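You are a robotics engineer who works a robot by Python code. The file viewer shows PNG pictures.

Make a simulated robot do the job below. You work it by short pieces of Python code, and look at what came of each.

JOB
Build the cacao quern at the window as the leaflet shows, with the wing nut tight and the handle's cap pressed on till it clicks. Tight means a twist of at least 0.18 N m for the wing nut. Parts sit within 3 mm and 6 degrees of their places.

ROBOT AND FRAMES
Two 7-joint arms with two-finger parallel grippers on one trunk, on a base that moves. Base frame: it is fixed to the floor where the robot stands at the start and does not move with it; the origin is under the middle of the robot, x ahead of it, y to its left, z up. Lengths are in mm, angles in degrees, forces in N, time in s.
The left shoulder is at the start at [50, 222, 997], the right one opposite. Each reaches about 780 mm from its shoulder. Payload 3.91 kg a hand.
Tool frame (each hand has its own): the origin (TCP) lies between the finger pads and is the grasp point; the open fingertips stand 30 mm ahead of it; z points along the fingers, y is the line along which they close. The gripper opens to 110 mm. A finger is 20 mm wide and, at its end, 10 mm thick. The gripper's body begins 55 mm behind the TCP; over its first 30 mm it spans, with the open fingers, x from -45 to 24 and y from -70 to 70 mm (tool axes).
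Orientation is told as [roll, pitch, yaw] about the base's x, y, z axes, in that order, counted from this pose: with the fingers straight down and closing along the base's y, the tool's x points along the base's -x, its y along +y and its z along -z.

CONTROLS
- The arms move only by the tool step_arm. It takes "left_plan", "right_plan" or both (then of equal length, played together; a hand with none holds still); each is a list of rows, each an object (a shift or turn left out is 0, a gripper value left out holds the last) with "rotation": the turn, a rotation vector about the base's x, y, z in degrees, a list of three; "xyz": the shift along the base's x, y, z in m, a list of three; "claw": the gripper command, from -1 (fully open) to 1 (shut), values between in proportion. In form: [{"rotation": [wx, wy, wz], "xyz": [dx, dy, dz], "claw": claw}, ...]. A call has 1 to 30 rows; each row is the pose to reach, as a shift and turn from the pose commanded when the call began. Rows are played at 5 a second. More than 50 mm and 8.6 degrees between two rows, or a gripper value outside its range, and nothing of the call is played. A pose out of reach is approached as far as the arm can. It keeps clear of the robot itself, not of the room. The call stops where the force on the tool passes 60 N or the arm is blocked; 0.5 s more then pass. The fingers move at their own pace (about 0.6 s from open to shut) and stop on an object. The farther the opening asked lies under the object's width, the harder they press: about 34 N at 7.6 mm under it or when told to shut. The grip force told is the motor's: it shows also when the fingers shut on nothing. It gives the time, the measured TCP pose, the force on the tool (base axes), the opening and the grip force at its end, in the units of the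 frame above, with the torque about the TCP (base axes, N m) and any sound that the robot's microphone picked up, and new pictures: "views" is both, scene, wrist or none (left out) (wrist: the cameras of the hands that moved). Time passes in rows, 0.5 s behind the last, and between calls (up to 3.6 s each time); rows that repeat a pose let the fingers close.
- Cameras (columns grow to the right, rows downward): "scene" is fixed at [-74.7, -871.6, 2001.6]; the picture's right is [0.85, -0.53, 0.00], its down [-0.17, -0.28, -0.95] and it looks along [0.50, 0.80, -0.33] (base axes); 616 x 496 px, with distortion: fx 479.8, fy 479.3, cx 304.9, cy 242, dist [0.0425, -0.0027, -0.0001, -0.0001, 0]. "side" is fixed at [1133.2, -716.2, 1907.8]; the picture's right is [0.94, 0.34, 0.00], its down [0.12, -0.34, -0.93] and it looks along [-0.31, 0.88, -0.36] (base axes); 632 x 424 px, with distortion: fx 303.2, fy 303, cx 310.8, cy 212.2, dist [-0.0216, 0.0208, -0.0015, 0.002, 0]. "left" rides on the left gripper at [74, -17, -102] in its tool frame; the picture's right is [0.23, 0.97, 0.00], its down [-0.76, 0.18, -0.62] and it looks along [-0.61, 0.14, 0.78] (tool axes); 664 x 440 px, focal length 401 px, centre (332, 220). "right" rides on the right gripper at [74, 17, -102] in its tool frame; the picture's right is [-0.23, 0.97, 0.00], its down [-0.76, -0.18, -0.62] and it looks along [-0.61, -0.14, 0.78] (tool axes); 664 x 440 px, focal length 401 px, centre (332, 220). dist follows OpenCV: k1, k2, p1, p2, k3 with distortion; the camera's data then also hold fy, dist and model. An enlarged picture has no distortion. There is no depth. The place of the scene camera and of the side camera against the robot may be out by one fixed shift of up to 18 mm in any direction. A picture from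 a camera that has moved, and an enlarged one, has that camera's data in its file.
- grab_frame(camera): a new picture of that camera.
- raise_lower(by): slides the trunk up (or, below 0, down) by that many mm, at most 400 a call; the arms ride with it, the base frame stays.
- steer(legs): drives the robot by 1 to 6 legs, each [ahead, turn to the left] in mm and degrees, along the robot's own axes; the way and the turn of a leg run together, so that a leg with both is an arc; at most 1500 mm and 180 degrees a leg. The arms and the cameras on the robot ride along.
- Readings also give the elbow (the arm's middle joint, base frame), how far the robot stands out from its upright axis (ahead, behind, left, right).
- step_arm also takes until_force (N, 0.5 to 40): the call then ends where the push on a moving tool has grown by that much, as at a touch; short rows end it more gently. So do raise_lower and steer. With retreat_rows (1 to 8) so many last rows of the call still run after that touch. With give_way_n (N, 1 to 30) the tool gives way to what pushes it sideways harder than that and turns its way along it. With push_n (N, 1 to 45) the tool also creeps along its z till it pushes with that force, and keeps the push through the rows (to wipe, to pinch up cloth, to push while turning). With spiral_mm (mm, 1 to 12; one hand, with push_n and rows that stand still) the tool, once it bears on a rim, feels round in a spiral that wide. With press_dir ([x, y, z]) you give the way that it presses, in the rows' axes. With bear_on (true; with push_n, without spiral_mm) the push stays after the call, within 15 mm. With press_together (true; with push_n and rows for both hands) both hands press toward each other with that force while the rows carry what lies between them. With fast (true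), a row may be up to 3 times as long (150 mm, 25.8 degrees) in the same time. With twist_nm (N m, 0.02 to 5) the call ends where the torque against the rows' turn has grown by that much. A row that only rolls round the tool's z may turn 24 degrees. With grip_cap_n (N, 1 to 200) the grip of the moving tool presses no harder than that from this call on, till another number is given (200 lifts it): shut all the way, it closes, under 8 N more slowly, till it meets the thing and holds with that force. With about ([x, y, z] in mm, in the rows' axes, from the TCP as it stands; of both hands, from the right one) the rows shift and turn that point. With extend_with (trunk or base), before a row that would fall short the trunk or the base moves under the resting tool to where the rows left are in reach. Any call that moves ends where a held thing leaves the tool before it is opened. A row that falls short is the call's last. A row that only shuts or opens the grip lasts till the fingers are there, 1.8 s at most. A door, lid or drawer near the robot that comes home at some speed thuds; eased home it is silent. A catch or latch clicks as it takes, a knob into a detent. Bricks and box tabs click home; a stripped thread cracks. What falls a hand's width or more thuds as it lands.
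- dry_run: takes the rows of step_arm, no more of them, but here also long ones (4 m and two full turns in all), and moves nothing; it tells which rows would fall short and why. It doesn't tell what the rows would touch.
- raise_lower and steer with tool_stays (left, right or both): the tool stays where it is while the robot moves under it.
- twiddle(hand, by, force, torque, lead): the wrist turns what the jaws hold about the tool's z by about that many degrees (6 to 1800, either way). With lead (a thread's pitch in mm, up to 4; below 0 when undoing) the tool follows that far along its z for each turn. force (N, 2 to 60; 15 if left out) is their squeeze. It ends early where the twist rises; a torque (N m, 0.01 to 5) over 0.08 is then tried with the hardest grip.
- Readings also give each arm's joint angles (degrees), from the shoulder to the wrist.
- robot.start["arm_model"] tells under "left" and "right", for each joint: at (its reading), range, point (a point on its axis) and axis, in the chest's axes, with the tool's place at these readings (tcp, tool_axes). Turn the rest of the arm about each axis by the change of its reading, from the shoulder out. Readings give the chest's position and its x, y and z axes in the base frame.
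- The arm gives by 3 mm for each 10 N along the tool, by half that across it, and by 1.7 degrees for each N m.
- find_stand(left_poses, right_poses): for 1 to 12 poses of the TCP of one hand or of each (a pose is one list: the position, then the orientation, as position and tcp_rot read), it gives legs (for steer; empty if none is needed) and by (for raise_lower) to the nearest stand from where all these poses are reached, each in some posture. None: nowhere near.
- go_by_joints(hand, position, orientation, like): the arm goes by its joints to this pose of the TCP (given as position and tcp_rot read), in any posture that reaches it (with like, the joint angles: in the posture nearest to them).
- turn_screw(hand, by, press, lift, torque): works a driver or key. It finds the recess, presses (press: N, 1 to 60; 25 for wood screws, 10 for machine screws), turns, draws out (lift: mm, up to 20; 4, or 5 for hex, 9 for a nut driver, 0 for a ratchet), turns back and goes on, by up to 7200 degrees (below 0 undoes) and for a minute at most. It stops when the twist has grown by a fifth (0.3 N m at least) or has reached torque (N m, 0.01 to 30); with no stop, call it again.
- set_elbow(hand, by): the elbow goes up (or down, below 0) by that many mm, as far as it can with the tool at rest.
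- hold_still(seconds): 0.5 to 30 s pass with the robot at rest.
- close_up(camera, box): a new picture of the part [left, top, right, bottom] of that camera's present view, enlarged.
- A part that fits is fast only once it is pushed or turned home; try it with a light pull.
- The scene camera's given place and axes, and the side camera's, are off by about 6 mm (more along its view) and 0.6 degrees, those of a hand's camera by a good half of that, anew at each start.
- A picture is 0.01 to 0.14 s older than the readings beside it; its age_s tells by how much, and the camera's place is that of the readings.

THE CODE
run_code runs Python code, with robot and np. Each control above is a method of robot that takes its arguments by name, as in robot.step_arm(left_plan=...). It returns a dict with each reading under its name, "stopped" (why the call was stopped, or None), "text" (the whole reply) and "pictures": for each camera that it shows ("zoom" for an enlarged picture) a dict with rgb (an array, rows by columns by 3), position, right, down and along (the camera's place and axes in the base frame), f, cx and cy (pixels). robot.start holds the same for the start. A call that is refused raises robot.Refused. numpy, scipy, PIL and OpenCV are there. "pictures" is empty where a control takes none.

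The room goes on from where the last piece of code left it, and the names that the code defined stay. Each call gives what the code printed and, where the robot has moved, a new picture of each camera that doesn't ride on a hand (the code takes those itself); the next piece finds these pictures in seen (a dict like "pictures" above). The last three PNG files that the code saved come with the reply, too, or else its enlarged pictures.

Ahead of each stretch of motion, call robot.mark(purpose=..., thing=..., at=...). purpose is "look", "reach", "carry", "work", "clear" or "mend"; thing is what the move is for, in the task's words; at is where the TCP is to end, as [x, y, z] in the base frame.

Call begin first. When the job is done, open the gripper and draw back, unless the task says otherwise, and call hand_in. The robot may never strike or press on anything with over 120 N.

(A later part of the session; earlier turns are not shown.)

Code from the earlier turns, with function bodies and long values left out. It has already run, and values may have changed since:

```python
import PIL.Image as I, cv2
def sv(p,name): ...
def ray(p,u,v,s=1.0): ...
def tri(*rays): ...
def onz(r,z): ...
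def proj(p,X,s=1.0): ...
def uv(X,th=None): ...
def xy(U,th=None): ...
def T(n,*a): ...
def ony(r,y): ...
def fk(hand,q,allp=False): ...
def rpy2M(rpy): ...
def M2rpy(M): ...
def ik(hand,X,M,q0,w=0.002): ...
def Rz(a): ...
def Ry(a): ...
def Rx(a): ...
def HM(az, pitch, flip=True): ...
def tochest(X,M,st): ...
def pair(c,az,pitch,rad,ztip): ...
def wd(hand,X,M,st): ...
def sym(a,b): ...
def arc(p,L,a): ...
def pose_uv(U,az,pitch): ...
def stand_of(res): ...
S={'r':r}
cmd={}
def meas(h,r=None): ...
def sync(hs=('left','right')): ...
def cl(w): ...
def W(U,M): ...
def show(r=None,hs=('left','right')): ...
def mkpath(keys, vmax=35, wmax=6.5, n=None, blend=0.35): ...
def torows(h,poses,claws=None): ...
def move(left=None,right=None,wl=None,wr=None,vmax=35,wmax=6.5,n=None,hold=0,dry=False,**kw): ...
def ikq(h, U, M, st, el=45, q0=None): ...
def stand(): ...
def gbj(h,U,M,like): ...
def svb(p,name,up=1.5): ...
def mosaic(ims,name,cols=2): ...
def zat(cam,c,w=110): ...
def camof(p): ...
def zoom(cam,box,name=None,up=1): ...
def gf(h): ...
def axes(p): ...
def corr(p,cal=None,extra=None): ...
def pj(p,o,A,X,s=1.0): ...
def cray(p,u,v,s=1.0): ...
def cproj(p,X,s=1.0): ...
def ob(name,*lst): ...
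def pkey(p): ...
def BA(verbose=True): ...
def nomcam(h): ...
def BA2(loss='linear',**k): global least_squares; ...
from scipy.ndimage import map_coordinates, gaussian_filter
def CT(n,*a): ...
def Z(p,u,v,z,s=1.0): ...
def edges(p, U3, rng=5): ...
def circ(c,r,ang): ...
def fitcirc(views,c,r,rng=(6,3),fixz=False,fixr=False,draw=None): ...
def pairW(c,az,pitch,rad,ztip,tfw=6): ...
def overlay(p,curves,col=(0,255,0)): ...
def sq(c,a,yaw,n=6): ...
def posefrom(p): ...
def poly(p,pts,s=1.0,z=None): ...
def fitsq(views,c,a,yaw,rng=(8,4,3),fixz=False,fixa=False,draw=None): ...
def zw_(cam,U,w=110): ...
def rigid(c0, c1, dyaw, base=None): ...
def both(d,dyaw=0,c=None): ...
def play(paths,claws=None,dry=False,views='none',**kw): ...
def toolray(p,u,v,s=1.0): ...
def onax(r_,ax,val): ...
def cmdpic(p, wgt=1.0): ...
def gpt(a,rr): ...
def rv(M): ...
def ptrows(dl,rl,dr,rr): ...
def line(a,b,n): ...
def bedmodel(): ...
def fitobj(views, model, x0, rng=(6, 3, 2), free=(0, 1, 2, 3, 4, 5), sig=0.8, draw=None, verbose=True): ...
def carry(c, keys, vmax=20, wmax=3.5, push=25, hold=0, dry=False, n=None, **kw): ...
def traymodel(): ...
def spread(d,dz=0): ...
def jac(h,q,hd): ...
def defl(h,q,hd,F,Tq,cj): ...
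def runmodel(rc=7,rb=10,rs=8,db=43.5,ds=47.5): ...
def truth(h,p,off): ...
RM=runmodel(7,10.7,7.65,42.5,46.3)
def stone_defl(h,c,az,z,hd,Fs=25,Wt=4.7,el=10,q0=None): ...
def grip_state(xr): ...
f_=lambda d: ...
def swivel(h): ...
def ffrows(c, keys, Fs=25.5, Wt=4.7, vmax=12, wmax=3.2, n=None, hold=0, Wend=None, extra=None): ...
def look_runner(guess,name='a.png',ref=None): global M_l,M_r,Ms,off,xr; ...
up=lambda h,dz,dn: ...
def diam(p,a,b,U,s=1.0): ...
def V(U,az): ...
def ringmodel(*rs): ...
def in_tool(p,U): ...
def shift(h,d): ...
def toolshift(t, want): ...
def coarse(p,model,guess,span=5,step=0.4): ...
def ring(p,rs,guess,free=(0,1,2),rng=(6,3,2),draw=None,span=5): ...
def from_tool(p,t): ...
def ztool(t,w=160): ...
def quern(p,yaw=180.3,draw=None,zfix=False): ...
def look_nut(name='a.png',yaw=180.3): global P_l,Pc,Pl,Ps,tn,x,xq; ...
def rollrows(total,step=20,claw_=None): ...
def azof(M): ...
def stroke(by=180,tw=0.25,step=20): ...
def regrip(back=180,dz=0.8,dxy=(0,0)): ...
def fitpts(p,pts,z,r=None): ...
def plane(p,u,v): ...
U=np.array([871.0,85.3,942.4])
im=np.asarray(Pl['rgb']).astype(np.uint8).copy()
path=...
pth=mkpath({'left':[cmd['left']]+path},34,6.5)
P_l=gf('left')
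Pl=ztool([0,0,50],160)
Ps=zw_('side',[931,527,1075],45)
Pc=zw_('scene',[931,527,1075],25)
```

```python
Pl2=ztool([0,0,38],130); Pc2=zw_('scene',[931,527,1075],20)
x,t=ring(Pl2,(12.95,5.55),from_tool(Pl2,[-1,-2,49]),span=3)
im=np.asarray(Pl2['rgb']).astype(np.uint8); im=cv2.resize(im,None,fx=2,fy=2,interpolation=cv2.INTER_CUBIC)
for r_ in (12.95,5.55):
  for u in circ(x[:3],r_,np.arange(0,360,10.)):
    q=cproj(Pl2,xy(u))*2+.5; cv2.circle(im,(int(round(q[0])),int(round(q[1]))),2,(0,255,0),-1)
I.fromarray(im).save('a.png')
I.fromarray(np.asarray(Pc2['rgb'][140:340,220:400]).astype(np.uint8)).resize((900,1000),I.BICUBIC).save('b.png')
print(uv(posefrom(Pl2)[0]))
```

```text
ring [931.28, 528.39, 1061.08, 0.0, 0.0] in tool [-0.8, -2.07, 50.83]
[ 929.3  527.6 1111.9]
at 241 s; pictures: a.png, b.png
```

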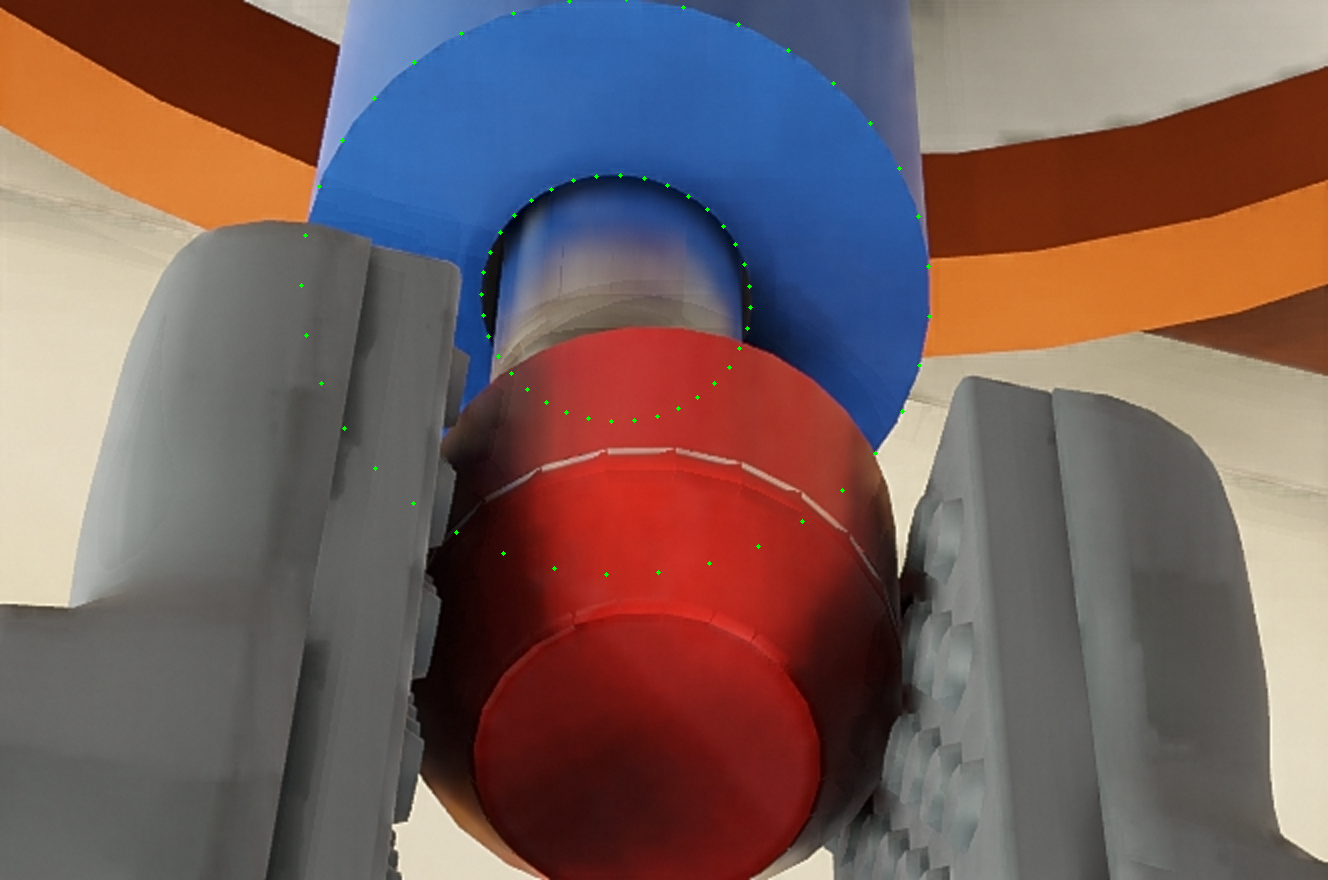

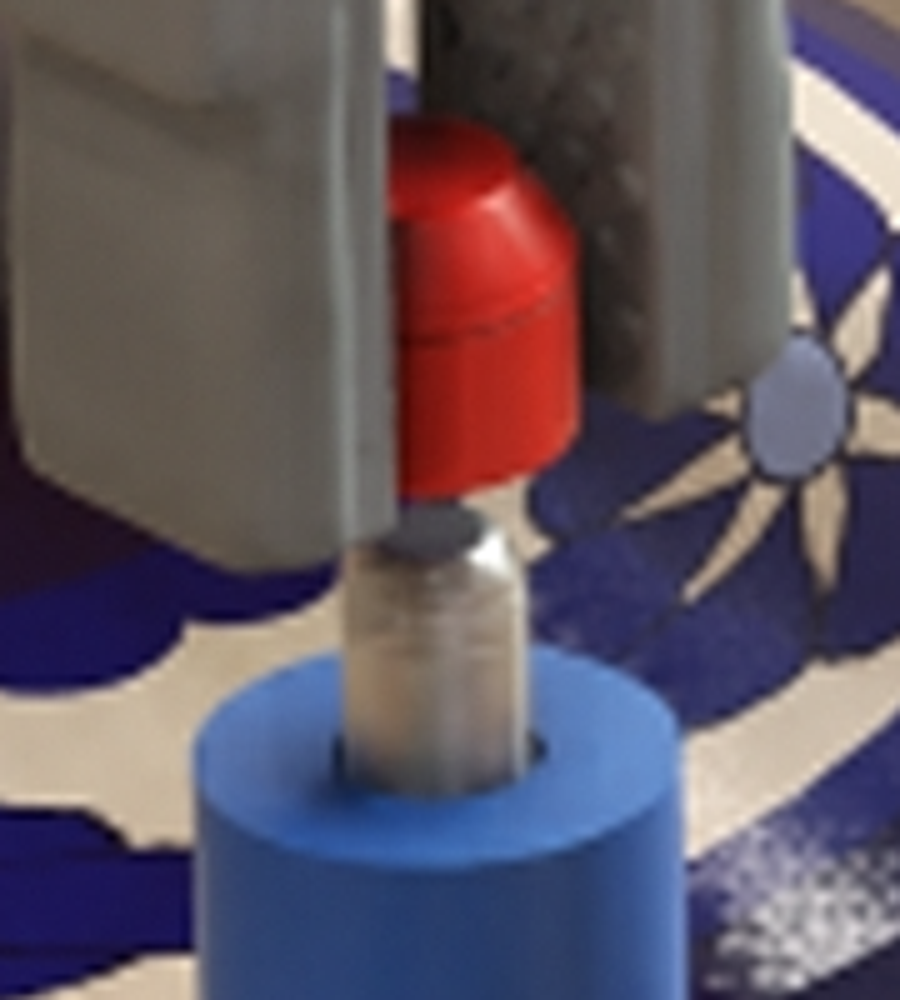

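```python
X0=uv(posefrom(Pl2)[0])
tp=np.array([(475,750),(482,710),(505,668),(540,640),(575,624),(620,613),(668,613),(712,622),(752,641),(785,672),(810,712),(820,755),(815,800),(795,840),(760,870),(483,800),(503,835),(535,867)])/2-.25
for zt in (15.5,16.5,17.5):
    c=fitpts(Pl2,tp,X0[2]-zt)[0]; print('cap top',zt,c.round(2),in_tool(Pl2,[c[0],c[1],X0[2]-zt]))
sp=np.array([(485,501),(540,470),(607,452),(674,450),(741,464),(800,492),(847,533),(882,585)])/2-.25
for zt in (22,23,24):
    c=fitpts(Pl2,sp,X0[2]-zt,9.2)[0]; print('cap shoulder',zt,c.round(2),in_tool(Pl2,[c[0],c[1],X0[2]-zt]))
# pin axis from its two flanks, at 5 mm above the sleeve
for zt in (44,):
    for px in ((497,330),(742,330)):
        o,d=cray(Pl2,px[0]/2-.25,px[1]/2-.25); Xh,Mh=posefrom(Pl2); o=Mh.T@(o-Xh); d=Mh.T@d
        n=np.array([d[1],-d[0]]); n/=np.linalg.norm(n); print('flank plane',n.round(3),(n@o[:2]).round(2))
```

```text
cap top 15.5 [929.4 527.7   6. ] [-0.1 -0.1 15.5]
cap top 16.5 [929.3 528.3   6. ] [-0.7  0.  16.5]
cap top 17.5 [929.2 528.9   6.1] [-1.4  0.1 17.5]
cap shoulder 22 [929.3 528.4   7. ] [-0.8 -0.  22. ]
cap shoulder 23 [929.2 528.9   7. ] [-1.3  0.1 23. ]
cap shoulder 24 [929.1 529.4   7. ] [-1.8  0.2 24. ]
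flank plane [0.1 1. ] -6.84
flank plane [0.2 1. ] 3.05
at 241 s; pictures: none, as the robot has not moved
```

```python
move(left=V([933.0,527.3,1110],-90),n=2)
show(hs=['left'])
Pl2=ztool([0,0,38],130); Pc2=zw_('scene',[931,527,1075],20)
x,t=ring(Pl2,(12.95,5.55),from_tool(Pl2,[-1,0,47.5]),span=3)
im=np.asarray(Pl2['rgb']).astype(np.uint8); im=cv2.resize(im,None,fx=2,fy=2,interpolation=cv2.INTER_CUBIC)
I.fromarray(im).save('a.png')
I.fromarray(np.asarray(Pc2['rgb'][140:340,220:400]).astype(np.uint8)).resize((900,1000),I.BICUBIC).save('b.png')
print(uv(posefrom(Pl2)[0]))
```

```text
left uvz [ 931.7  527.  1110. ] cmd [ 933.   527.3 1110. ] rot err [ 0.  -0.1 -0. ] F [-0.8  0.  -0.5] T [0.01, -0.04, -0.01] w 16.9 g 34.5
   q [78.6, 92.2, -67.8, 79.7, -91.6, 100.7, -67.3] elbow [ 664.4  620.2 1244.3]
base [311.5 227.7] -35.5 chest z 1241.5 t 242.0 stopped: None
  | left joints allow a turn about the tool's z of: [100.0, -240.0] / stops so far: 1
ring [931.05, 528.61, 1061.69, 0.0, 0.0] in tool [-0.75, 0.63, 47.79]
[ 931.7  527.8 1109.5]
at 242 s; pictures: scene, side, a.png, b.png
```

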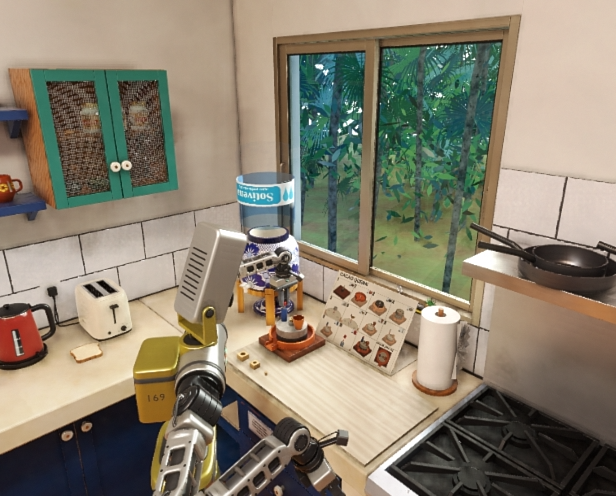

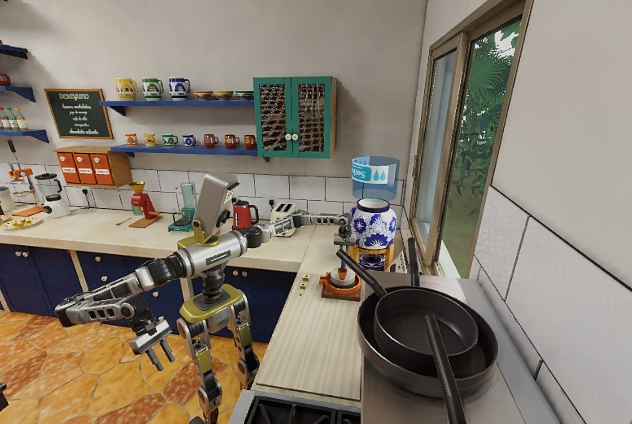

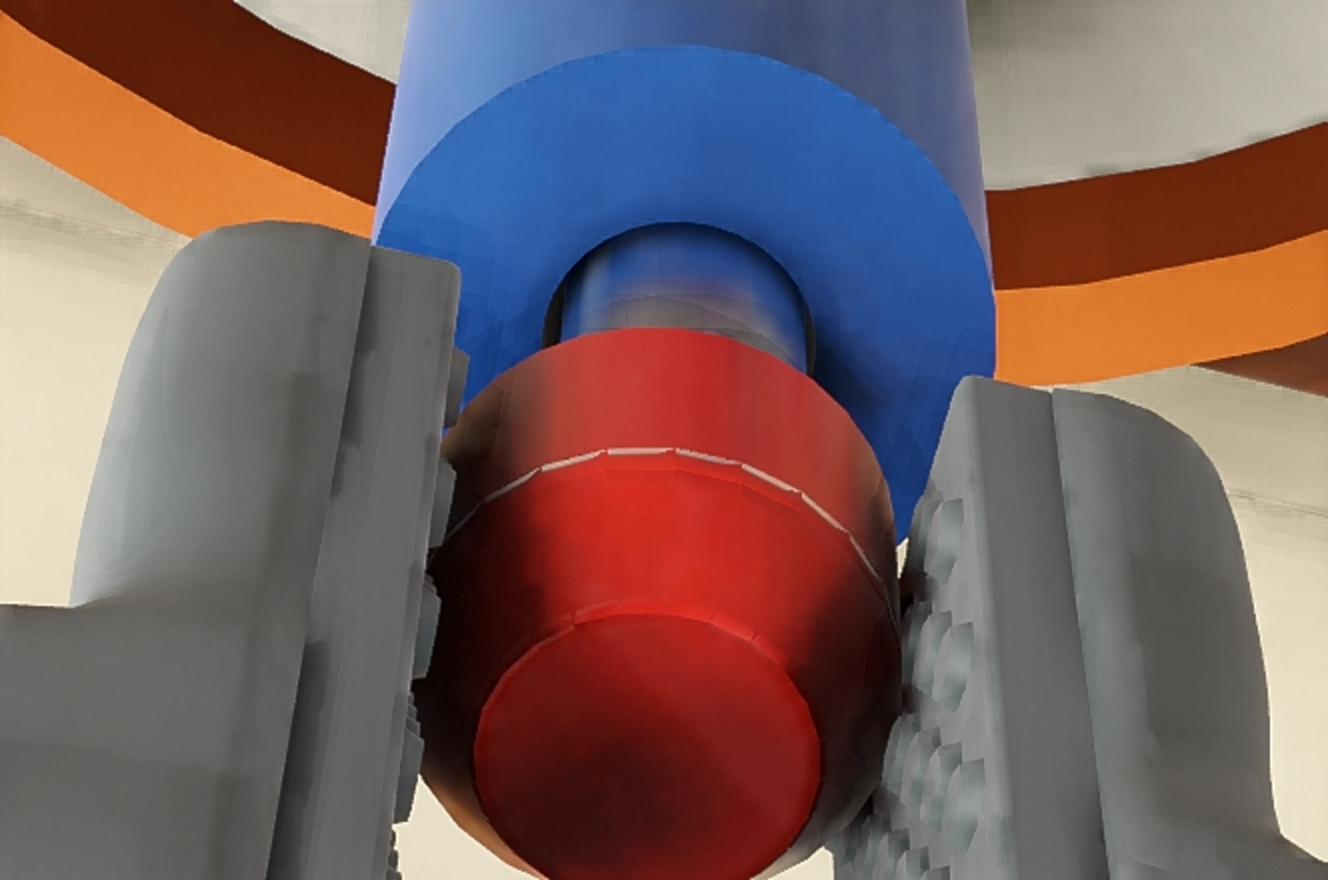

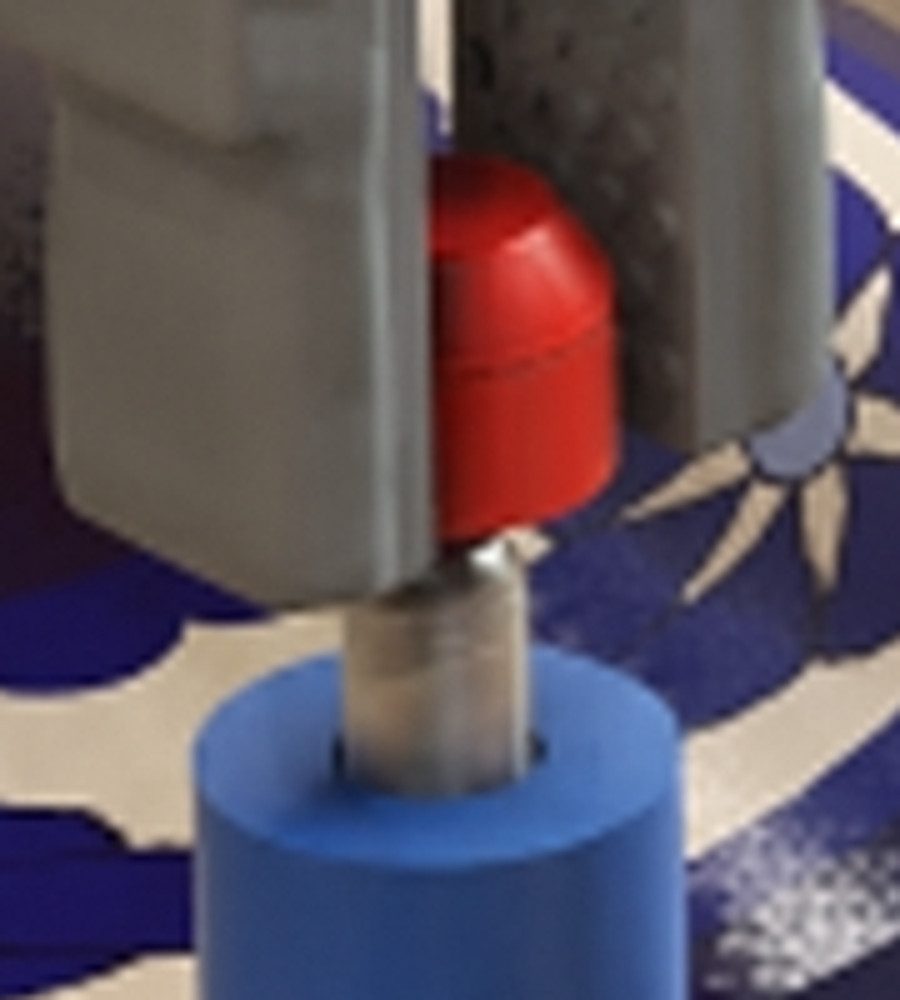

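```python
robot.mark(purpose='work',thing='red cap',at=xy([932.3,527.2,1095]).tolist())
move(left=[V([932.3,527.2,1108],-90),V([932.3,527.2,1090],-90)],vmax=2.5,until_force=7)
show(hs=['left'])
def capview():
    global Pl2,Pc2
    Pl2=ztool([0,0,32],130); Pc2=zw_('scene',[931,527,1070],20)
    a={'rgb':np.asarray(I.fromarray(np.asarray(Pc2['rgb'][150:330,200:420]).astype(np.uint8)).resize((538,440),I.BICUBIC))}
    mosaic([Pl2,a],'c.png')
capview()
x,t=ring(Pl2,(12.95,),from_tool(Pl2,[-1,0,uv(posefrom(Pl2)[0])[2]-1062]),span=3)
```

```text
left uvz [ 931.9  526.4 1095.9] cmd [ 932.3  527.2 1095.9] rot err [ 0.  -0.1 -0. ] F [0.1 0.5 2.5] T [0.04, 0.04, 0.01] w 16.9 g 34.6
   q [77.0, 92.8, -68.9, 80.2, -90.8, 98.2, -67.2] elbow [ 662.   617.6 1246.1]
base [311.4 227.7] -35.5 chest z 1241.5 t 244.7 stopped: stopped in row 11 (left hand): the force on the tool changed by as much as was asked; the commanded pose now lies on the row's line, as far along as the tool got
  | left joints allow a turn about the tool's z of: [100.0, -240.0] / heard: snap / stops so far: 1 / stopped in row 11 (left hand): the force on the tool changed by as much as was asked; the commanded pose now lies on the row's line, as far along as the tool got
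ring [931.2, 528.88, 1062.16, 0.0, 0.0] in tool [-0.54, -0.22, 35.2]
at 245 s; pictures: scene, side, c.png
```

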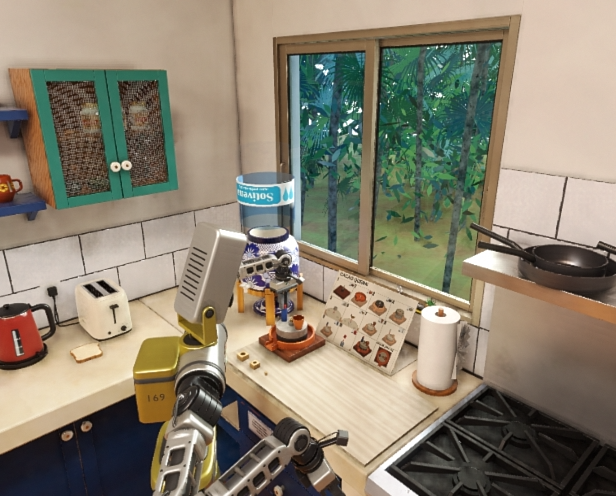

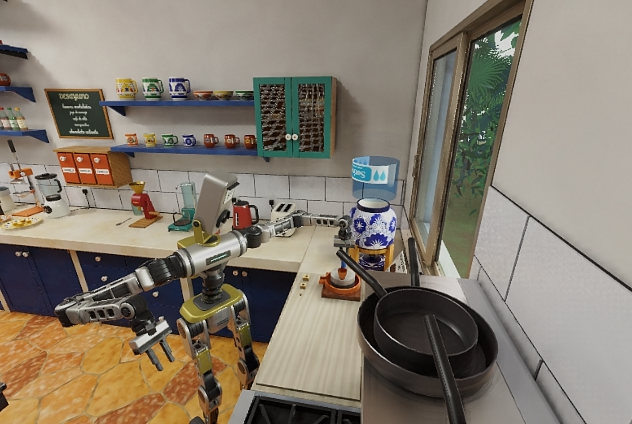

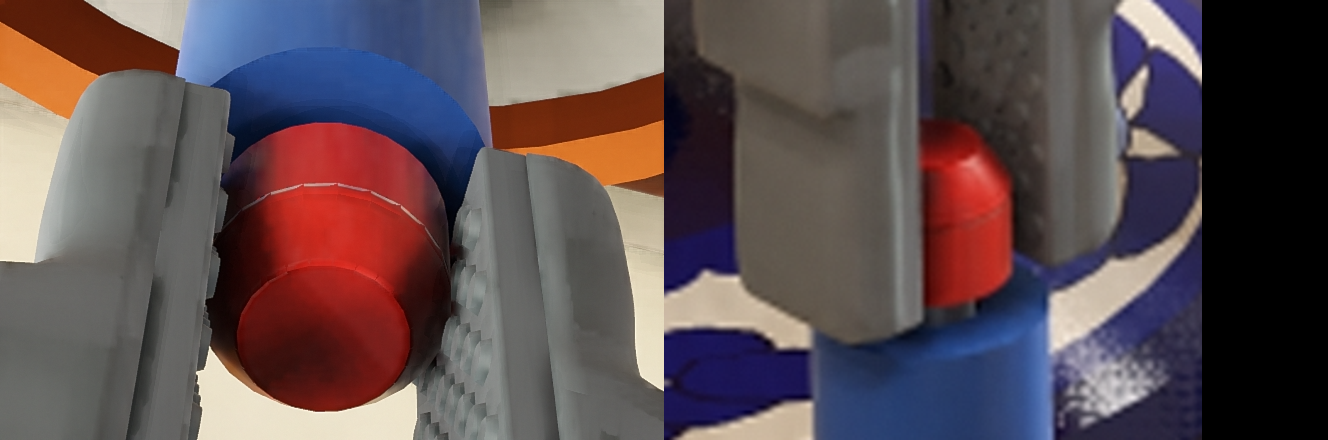

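```python
Pf=robot.close_up(camera='scene',box=[335,325,395,373])['pictures']['zoom']
I.fromarray(np.asarray(Pf['rgb']).astype(np.uint8)).resize((1232,992),I.BICUBIC).save('a.png')
print(S['r']['text'])
```

```text
clock: 244.7
left_position: [822.8, 684.5, 1095.9]
left_tcp_rot: [-0.1, 0.0, 100.3]
left_ft_force: [0.0, 0.5, 2.5]
left_wrist_torque: [0.04, 0.04, 0.01]
left_width: 16.9
left_grasp_force: 34.6
left_joint angles: [77.0, 92.8, -68.9, 80.2, -90.8, 98.2, -67.2]
left_elbow: [540.9, 726.0, 1246.1]
right_position: [434.4, -188.4, 1111.4]
right_tcp_rot: [0.1, 30.1, 169.6]
right_ft_force: [-0.9, -0.1, -0.8]
right_wrist_torque: [0.02, 0.01, 0.01]
right_width: 30.6
right_grasp_force: 0.0
right_joint angles: [130.9, 104.0, -117.2, 134.9, -97.1, 77.0, 18.7]
right_elbow: [64.3, -194.2, 1195.5]
left joints allow a turn about the tool's z of: [100.0, -240.0]
trunk travel left (down, up): [-483.0, 0.0]
robot x, y, heading: [265.7, 279.7, -25.2]
stands out: [412.0, 293.0, 653.0, 581.0]
chest position: [268.1, 280.7, 1241.5]
chest axes: [[0.9056, -0.4242, 0.0002], [0.4242, 0.9056, 0.0003], [-0.0003, -0.0002, 1.0]]
heard: snap
stops so far: 1
stopped in row 11 (left hand): the force on the tool changed by as much as was asked; the commanded pose now lies on the row's line, as far along as the tool got
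at 245 s; pictures: a.png
```

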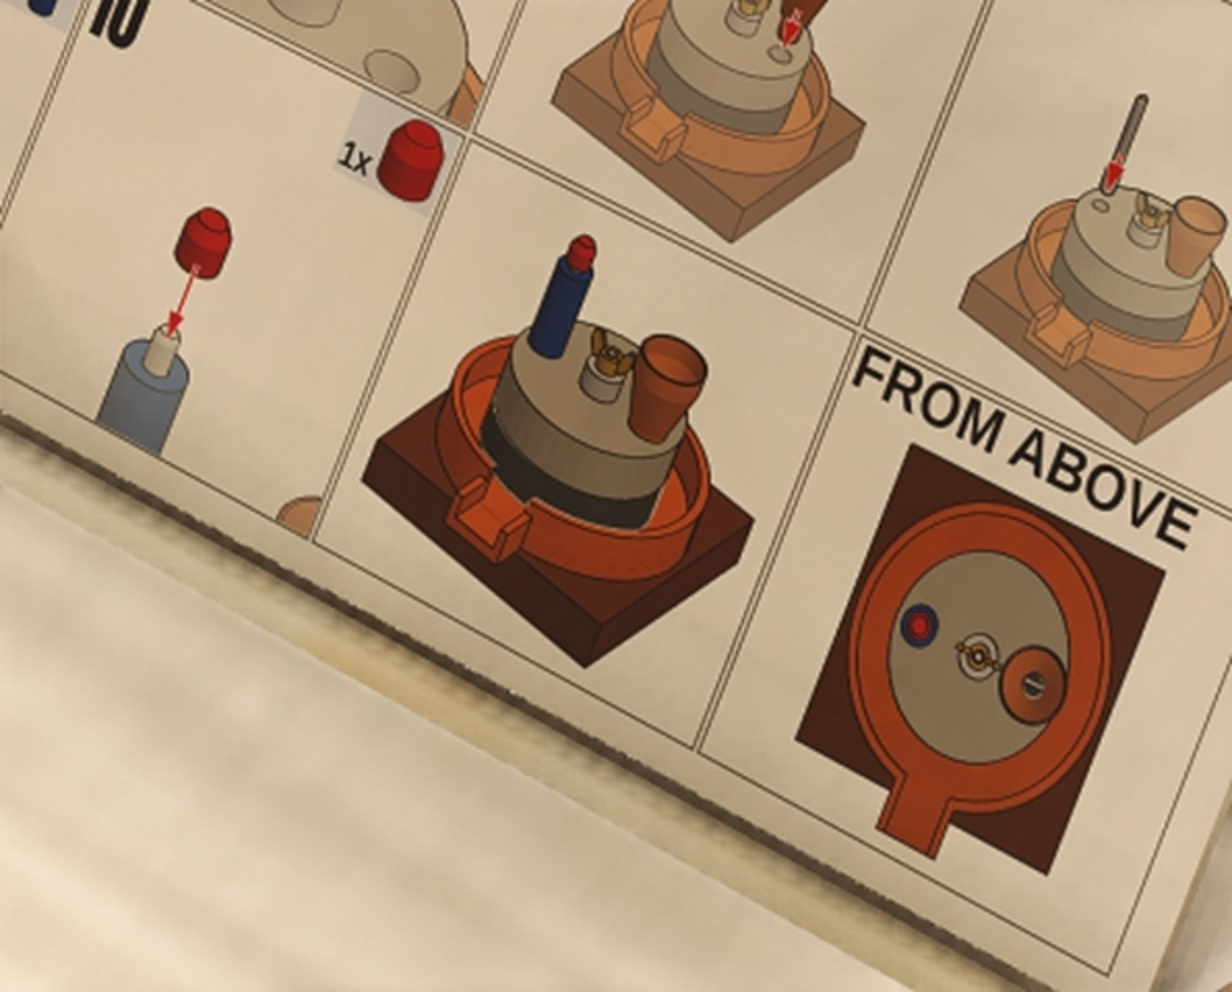

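```python
Pb=Pl2; Pcb=Pc2
move(left=V([932.3,527.2,1091.5],-90),n=2,hold=2)
show(hs=['left'])
capview()
x,t=ring(Pl2,(12.95,),from_tool(Pl2,[-0.5,0,35]),span=3)
```

```text
left uvz [ 931.4  527.5 1097. ] cmd [ 932.3  527.2 1091.5] rot err [ 0.3 -0.3 -0.1] F [-0.9  0.9 12.8] T [0.12, 0.08, -0.01] w 16.9 g 33.6
   q [76.7, 92.8, -68.9, 80.5, -90.9, 97.8, -67.0] elbow [ 662.   617.6 1246.1]
base [311.5 227.7] -35.5 chest z 1240.8 t 245.7 stopped: None
  | left joints allow a turn about the tool's z of: [100.0, -240.0] / stops so far: 1
ring [930.96, 528.12, 1059.9, 0.0, 0.0] in tool [-1.62, -0.22, 36.47]
at 246 s; pictures: scene, side, c.png
```

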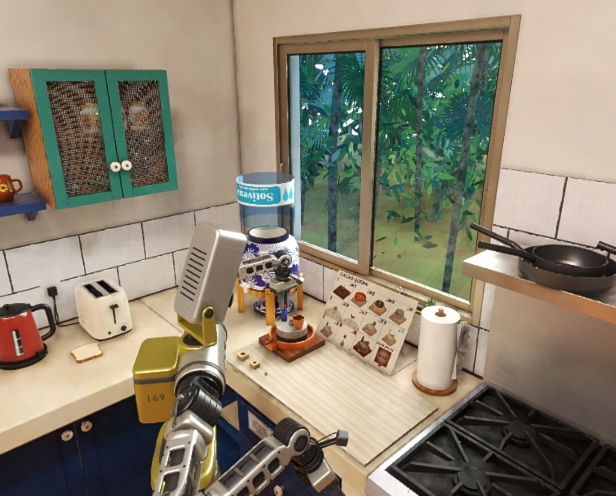

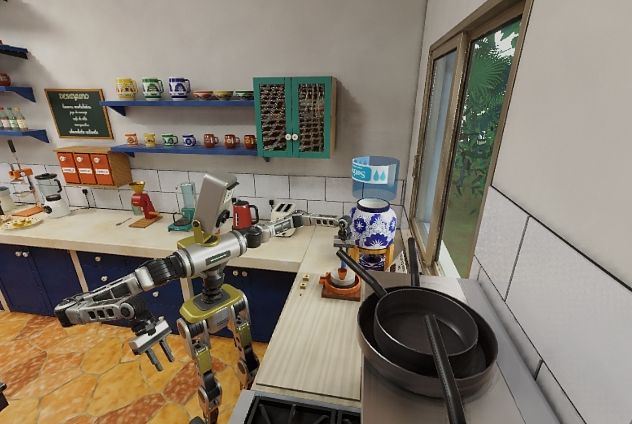

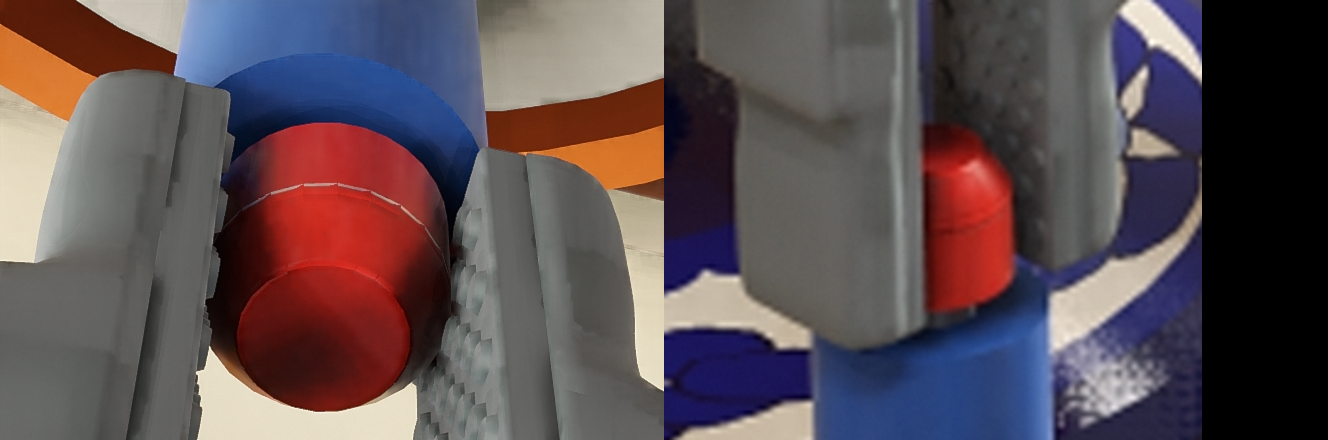

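```python
robot.mark(purpose='clear',thing='red cap',at=xy([750,480,1150]).tolist())
a=V([932.3,527.2,1095.8],-90)
keys={'left':[a,V([932.3,527.2,1150],-90),V([850,510,1160],-90),V([750,480,1150],-90)]}
pth=mkpath(keys,30,6.5)['left']
print([np.round(uv(p[0])).tolist() for p in pth])
rows=[a,a,a]+pth
cw=[1.0,cl(50),cl(50)]+[cl(50)]*2+[cl(70)]*(len(pth)-2)
dr=play({'left':rows},{'left':cw},dry=True)['text']; print(dr)
if 'every row' in dr:
    play({'left':rows},{'left':cw})
    show()
    Ps=zw_('side',[925,480,990],70); Pc=zw_('scene',[925,480,1000],110); Pc2=zw_('scene',[931,500,1045],45); P_l=gf('left')
    mosaic([Ps,Pc,Pc2,P_l],'c.png')
```

```text
[[932.0, 527.0, 1107.0], [932.0, 527.0, 1130.0], [923.0, 525.0, 1147.0], [903.0, 521.0, 1154.0], [879.0, 516.0, 1157.0], [854.0, 511.0, 1159.0], [830.0, 504.0, 1158.0], [806.0, 497.0, 1156.0], [783.0, 490.0, 1153.0], [761.0, 483.0, 1151.0], [750.0, 480.0, 1150.0]]
every row is in reach
left uvz [ 749.3  480.  1149.2] cmd [ 750.  480. 1150.] rot err [-0.2 -0.1 -0.1] F [-0.1 -0.1  0.1] T [0.0, 0.0, 0.01] w 70.1 g 0.0
   q [77.8, 118.5, -60.5, 126.5, -73.9, 101.1, -43.5] elbow [ 540.5  671.4 1280.2]
right uvz [ 393.5 -263.7 1109.6] cmd [ 393.  -263.5 1111.5] rot err [ 0.   0.  -0.1] F [-0.2  0.5  0.7] T [-0.02, 0.0, 0.01] w 30.6 g 0.2
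   q [130.8, 104.0, -117.4, 135.0, -97.4, 76.7, 18.7] elbow [  27.6 -202.8 1200.4]
base [311.5 227.7] -35.5 chest z 1242.5 t 249.0 stopped: None
  | left joints allow a turn about the tool's z of: [130.0, -230.0] / stops so far: 1
at 249 s; pictures: scene, side, c.png
```

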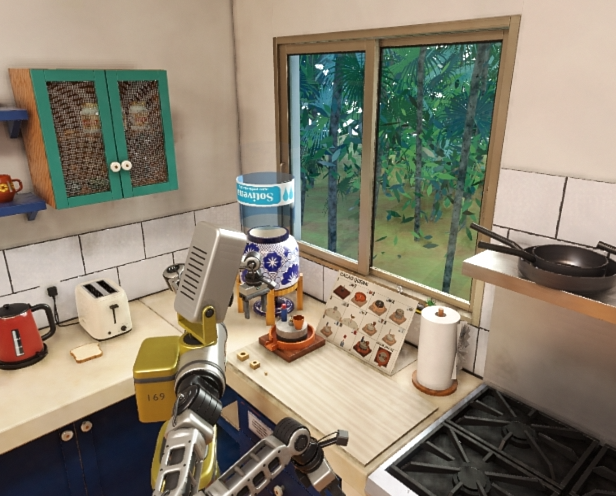

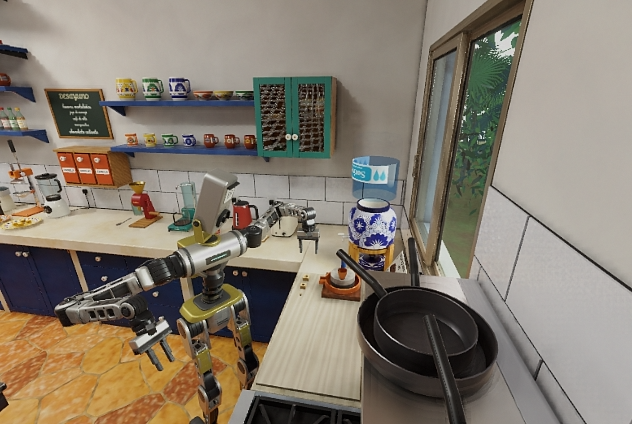

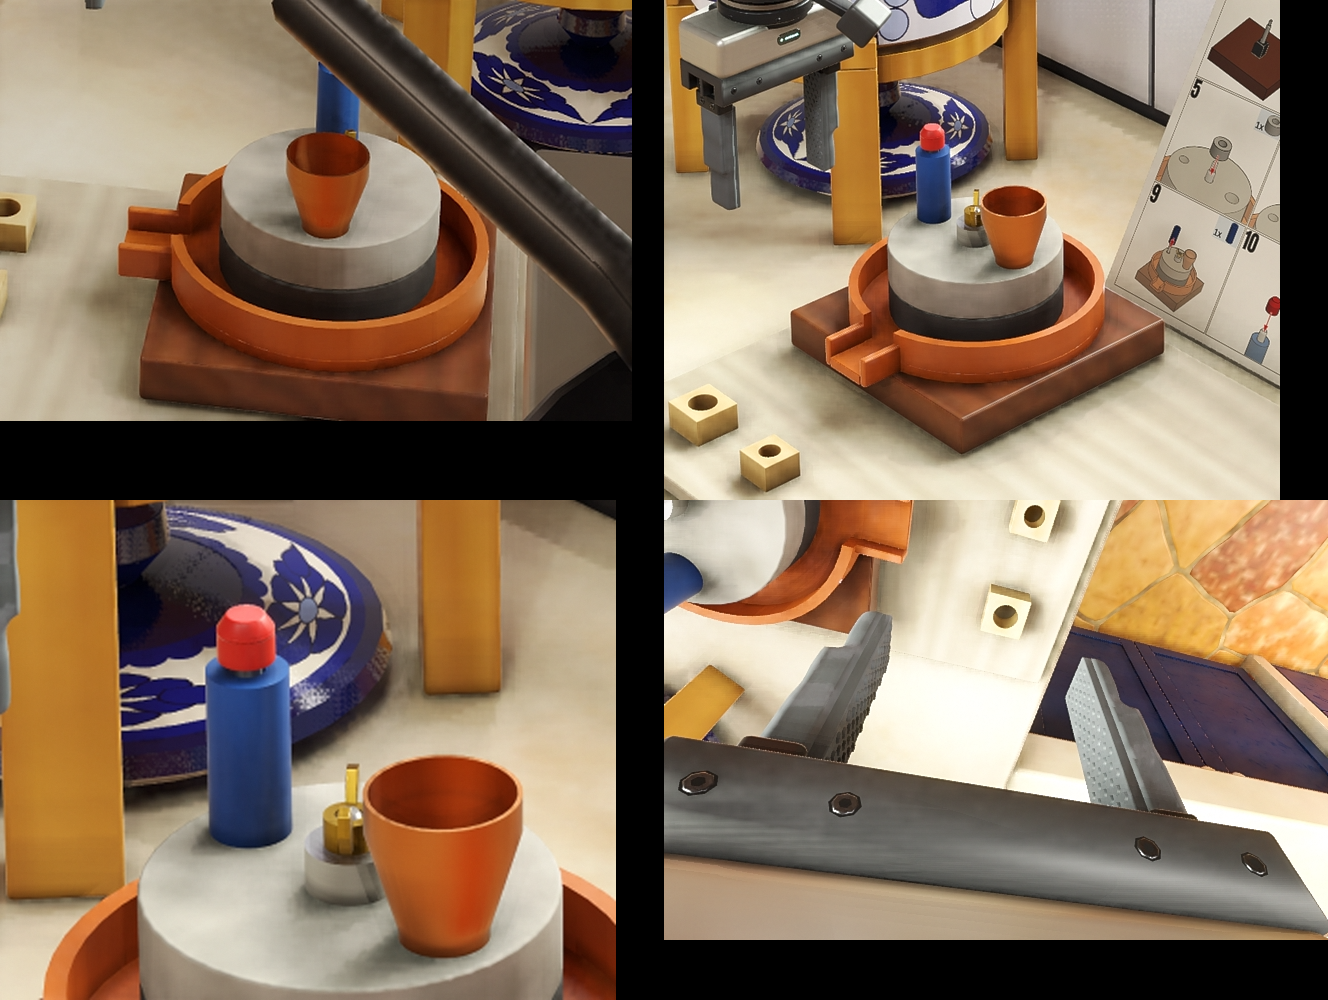

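```python
Ps=zw_('side',[930,480,1010],50); Pc=zw_('scene',[930,480,1020],60)
xh=fitcirc([Ps,Pc],[931,438,1055],23.8,fixr=True)
xr=fitcirc([Ps,Pc],[930.6,480.3,1006.7],np.linalg.norm(RM[0][0][:2]),fixr=True)
Pk=zw_('scene',[931,527,1070],20)
Pf=robot.close_up(camera='scene',box=[354,331,374,347])['pictures']['zoom']
mosaic([Pk,Pf],'a.png')
ims=[]
for c in ('scene','side'):
    a=np.asarray(robot.start['pictures'][c]['rgb']).astype(float); b=np.asarray(seen[c]['rgb']).astype(float)
    ims+= [{'rgb':a},{'rgb':np.clip(np.abs(gaussian_filter(a-b,(0.7,0.7,0)))*4,0,255)}]
mosaic(ims,'b.png')
```

```text
circle [930.43, 434.84, 1055.71, 23.8] inliers 120 / 159
circle [930.83, 479.79, 1006.45, 64.7] inliers 103 / 156
at 249 s; pictures: a.png, b.png
```

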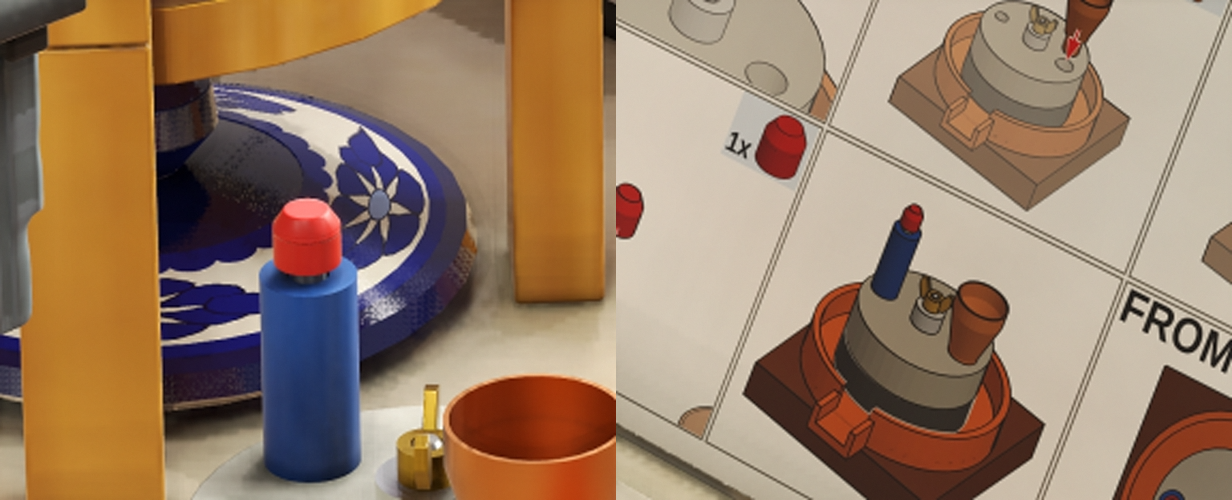

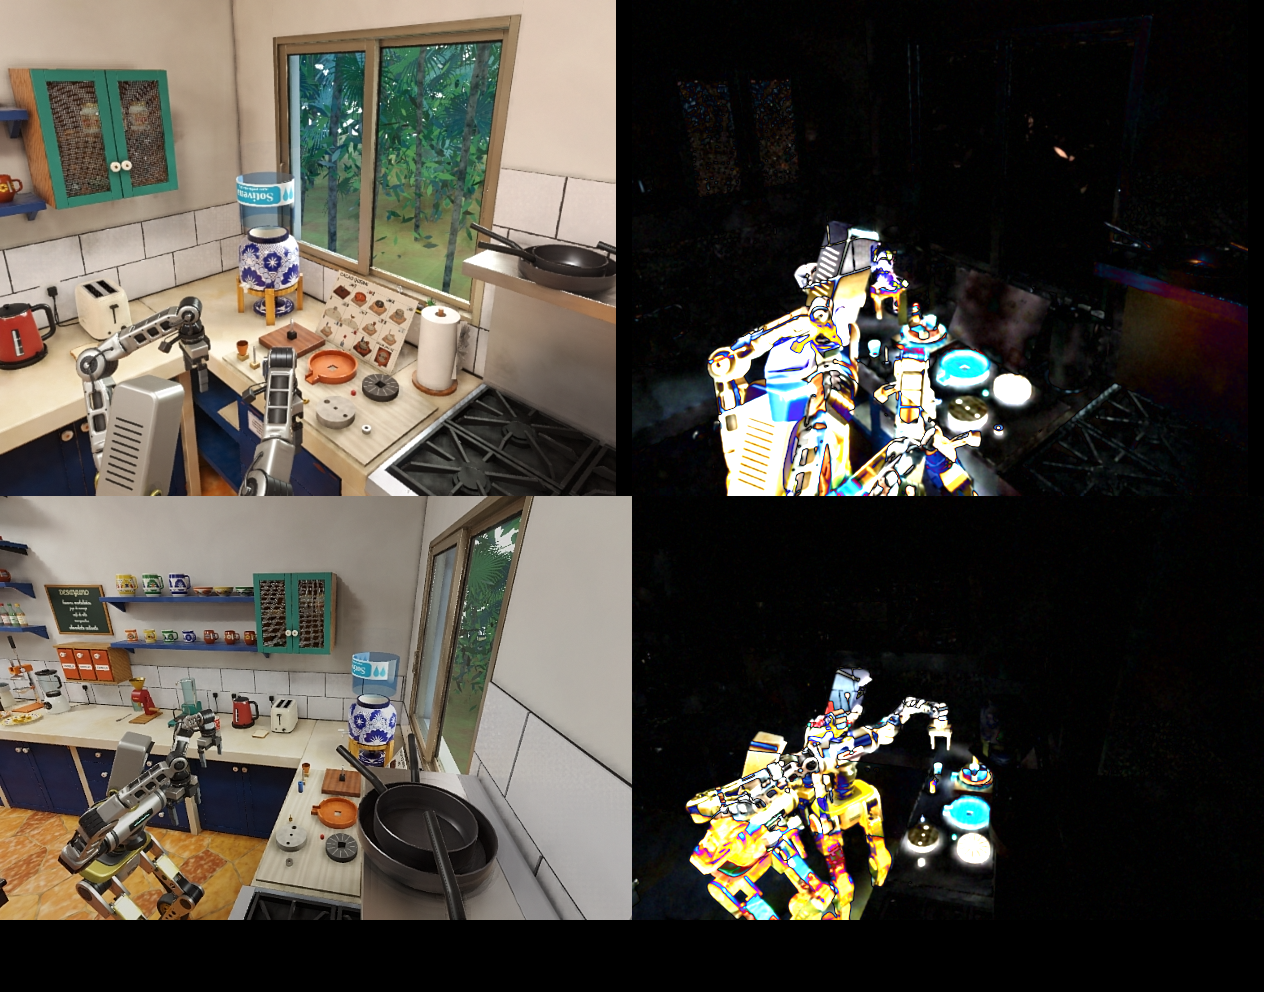

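```python
Ps=zw_('side',[930,437,1035],30); Pc=zw_('scene',[930,437,1035],30)
ims=[]
for p in (Ps,Pc):
    im=cv2.resize(np.asarray(p['rgb']).astype(np.uint8),None,fx=2,fy=2,interpolation=cv2.INTER_CUBIC)
    for c,r_,col in (([930.6,437.5,1055],23.8,(0,255,0)),([930.6,437.5,1006.6],13,(0,255,255))):
        for u in circ(c,r_,np.arange(0,360,10.)):
            q=cproj(p,xy(u))*2+.5; cv2.circle(im,(int(round(q[0])),int(round(q[1]))),2,col,-1)
    h,w=im.shape[:2]; ims.append({'rgb':im[h//2-330:h//2+330,w//2-320:w//2+320]})
mosaic(ims,'a.png')
x,_=fitobj([Ps,Pc],ringmodel(23.8),(930.6,437.5,1055,0,0,0),free=(0,1,2),rng=(3,2,2),sig=0.001)
```

```text
obj [930.4, 436.88, 1054.58, 0.0, 0.0, 0.0] inl 138 / 150 {'scene': [0.0, 0.0, 0.0], 'side': [-0.0, -0.0, -0.0]}
at 249 s; pictures: a.png
```

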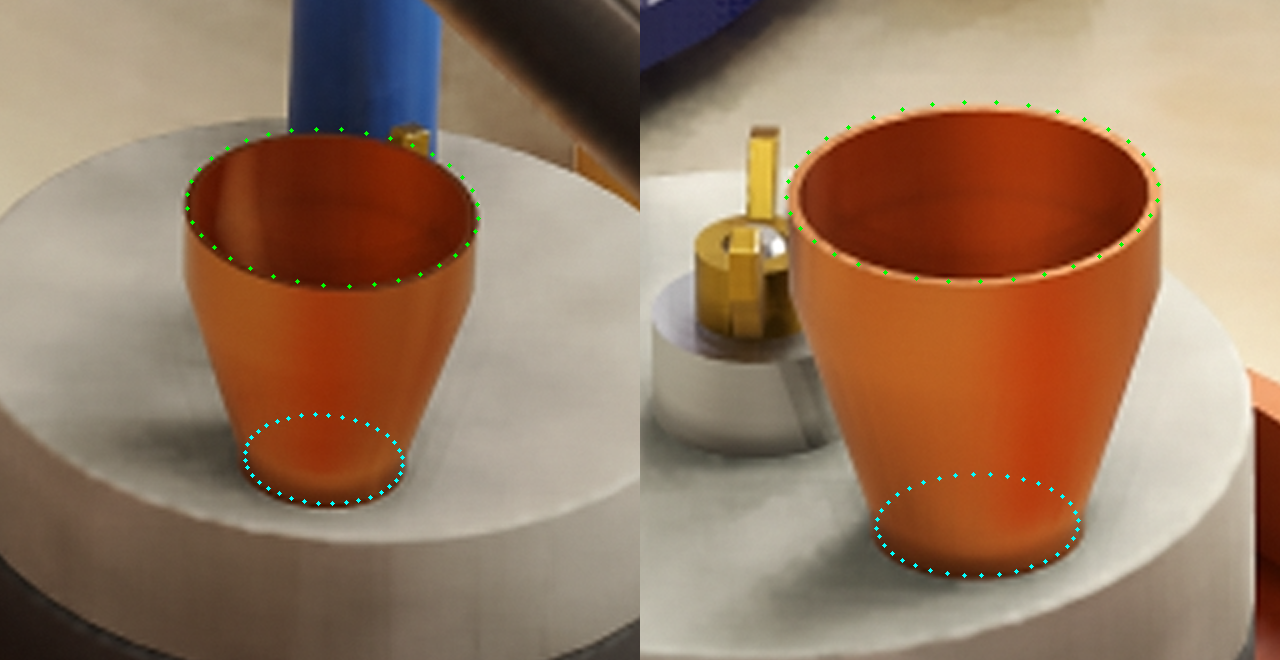

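Request:
hand_in()

```text
Handed in.
```

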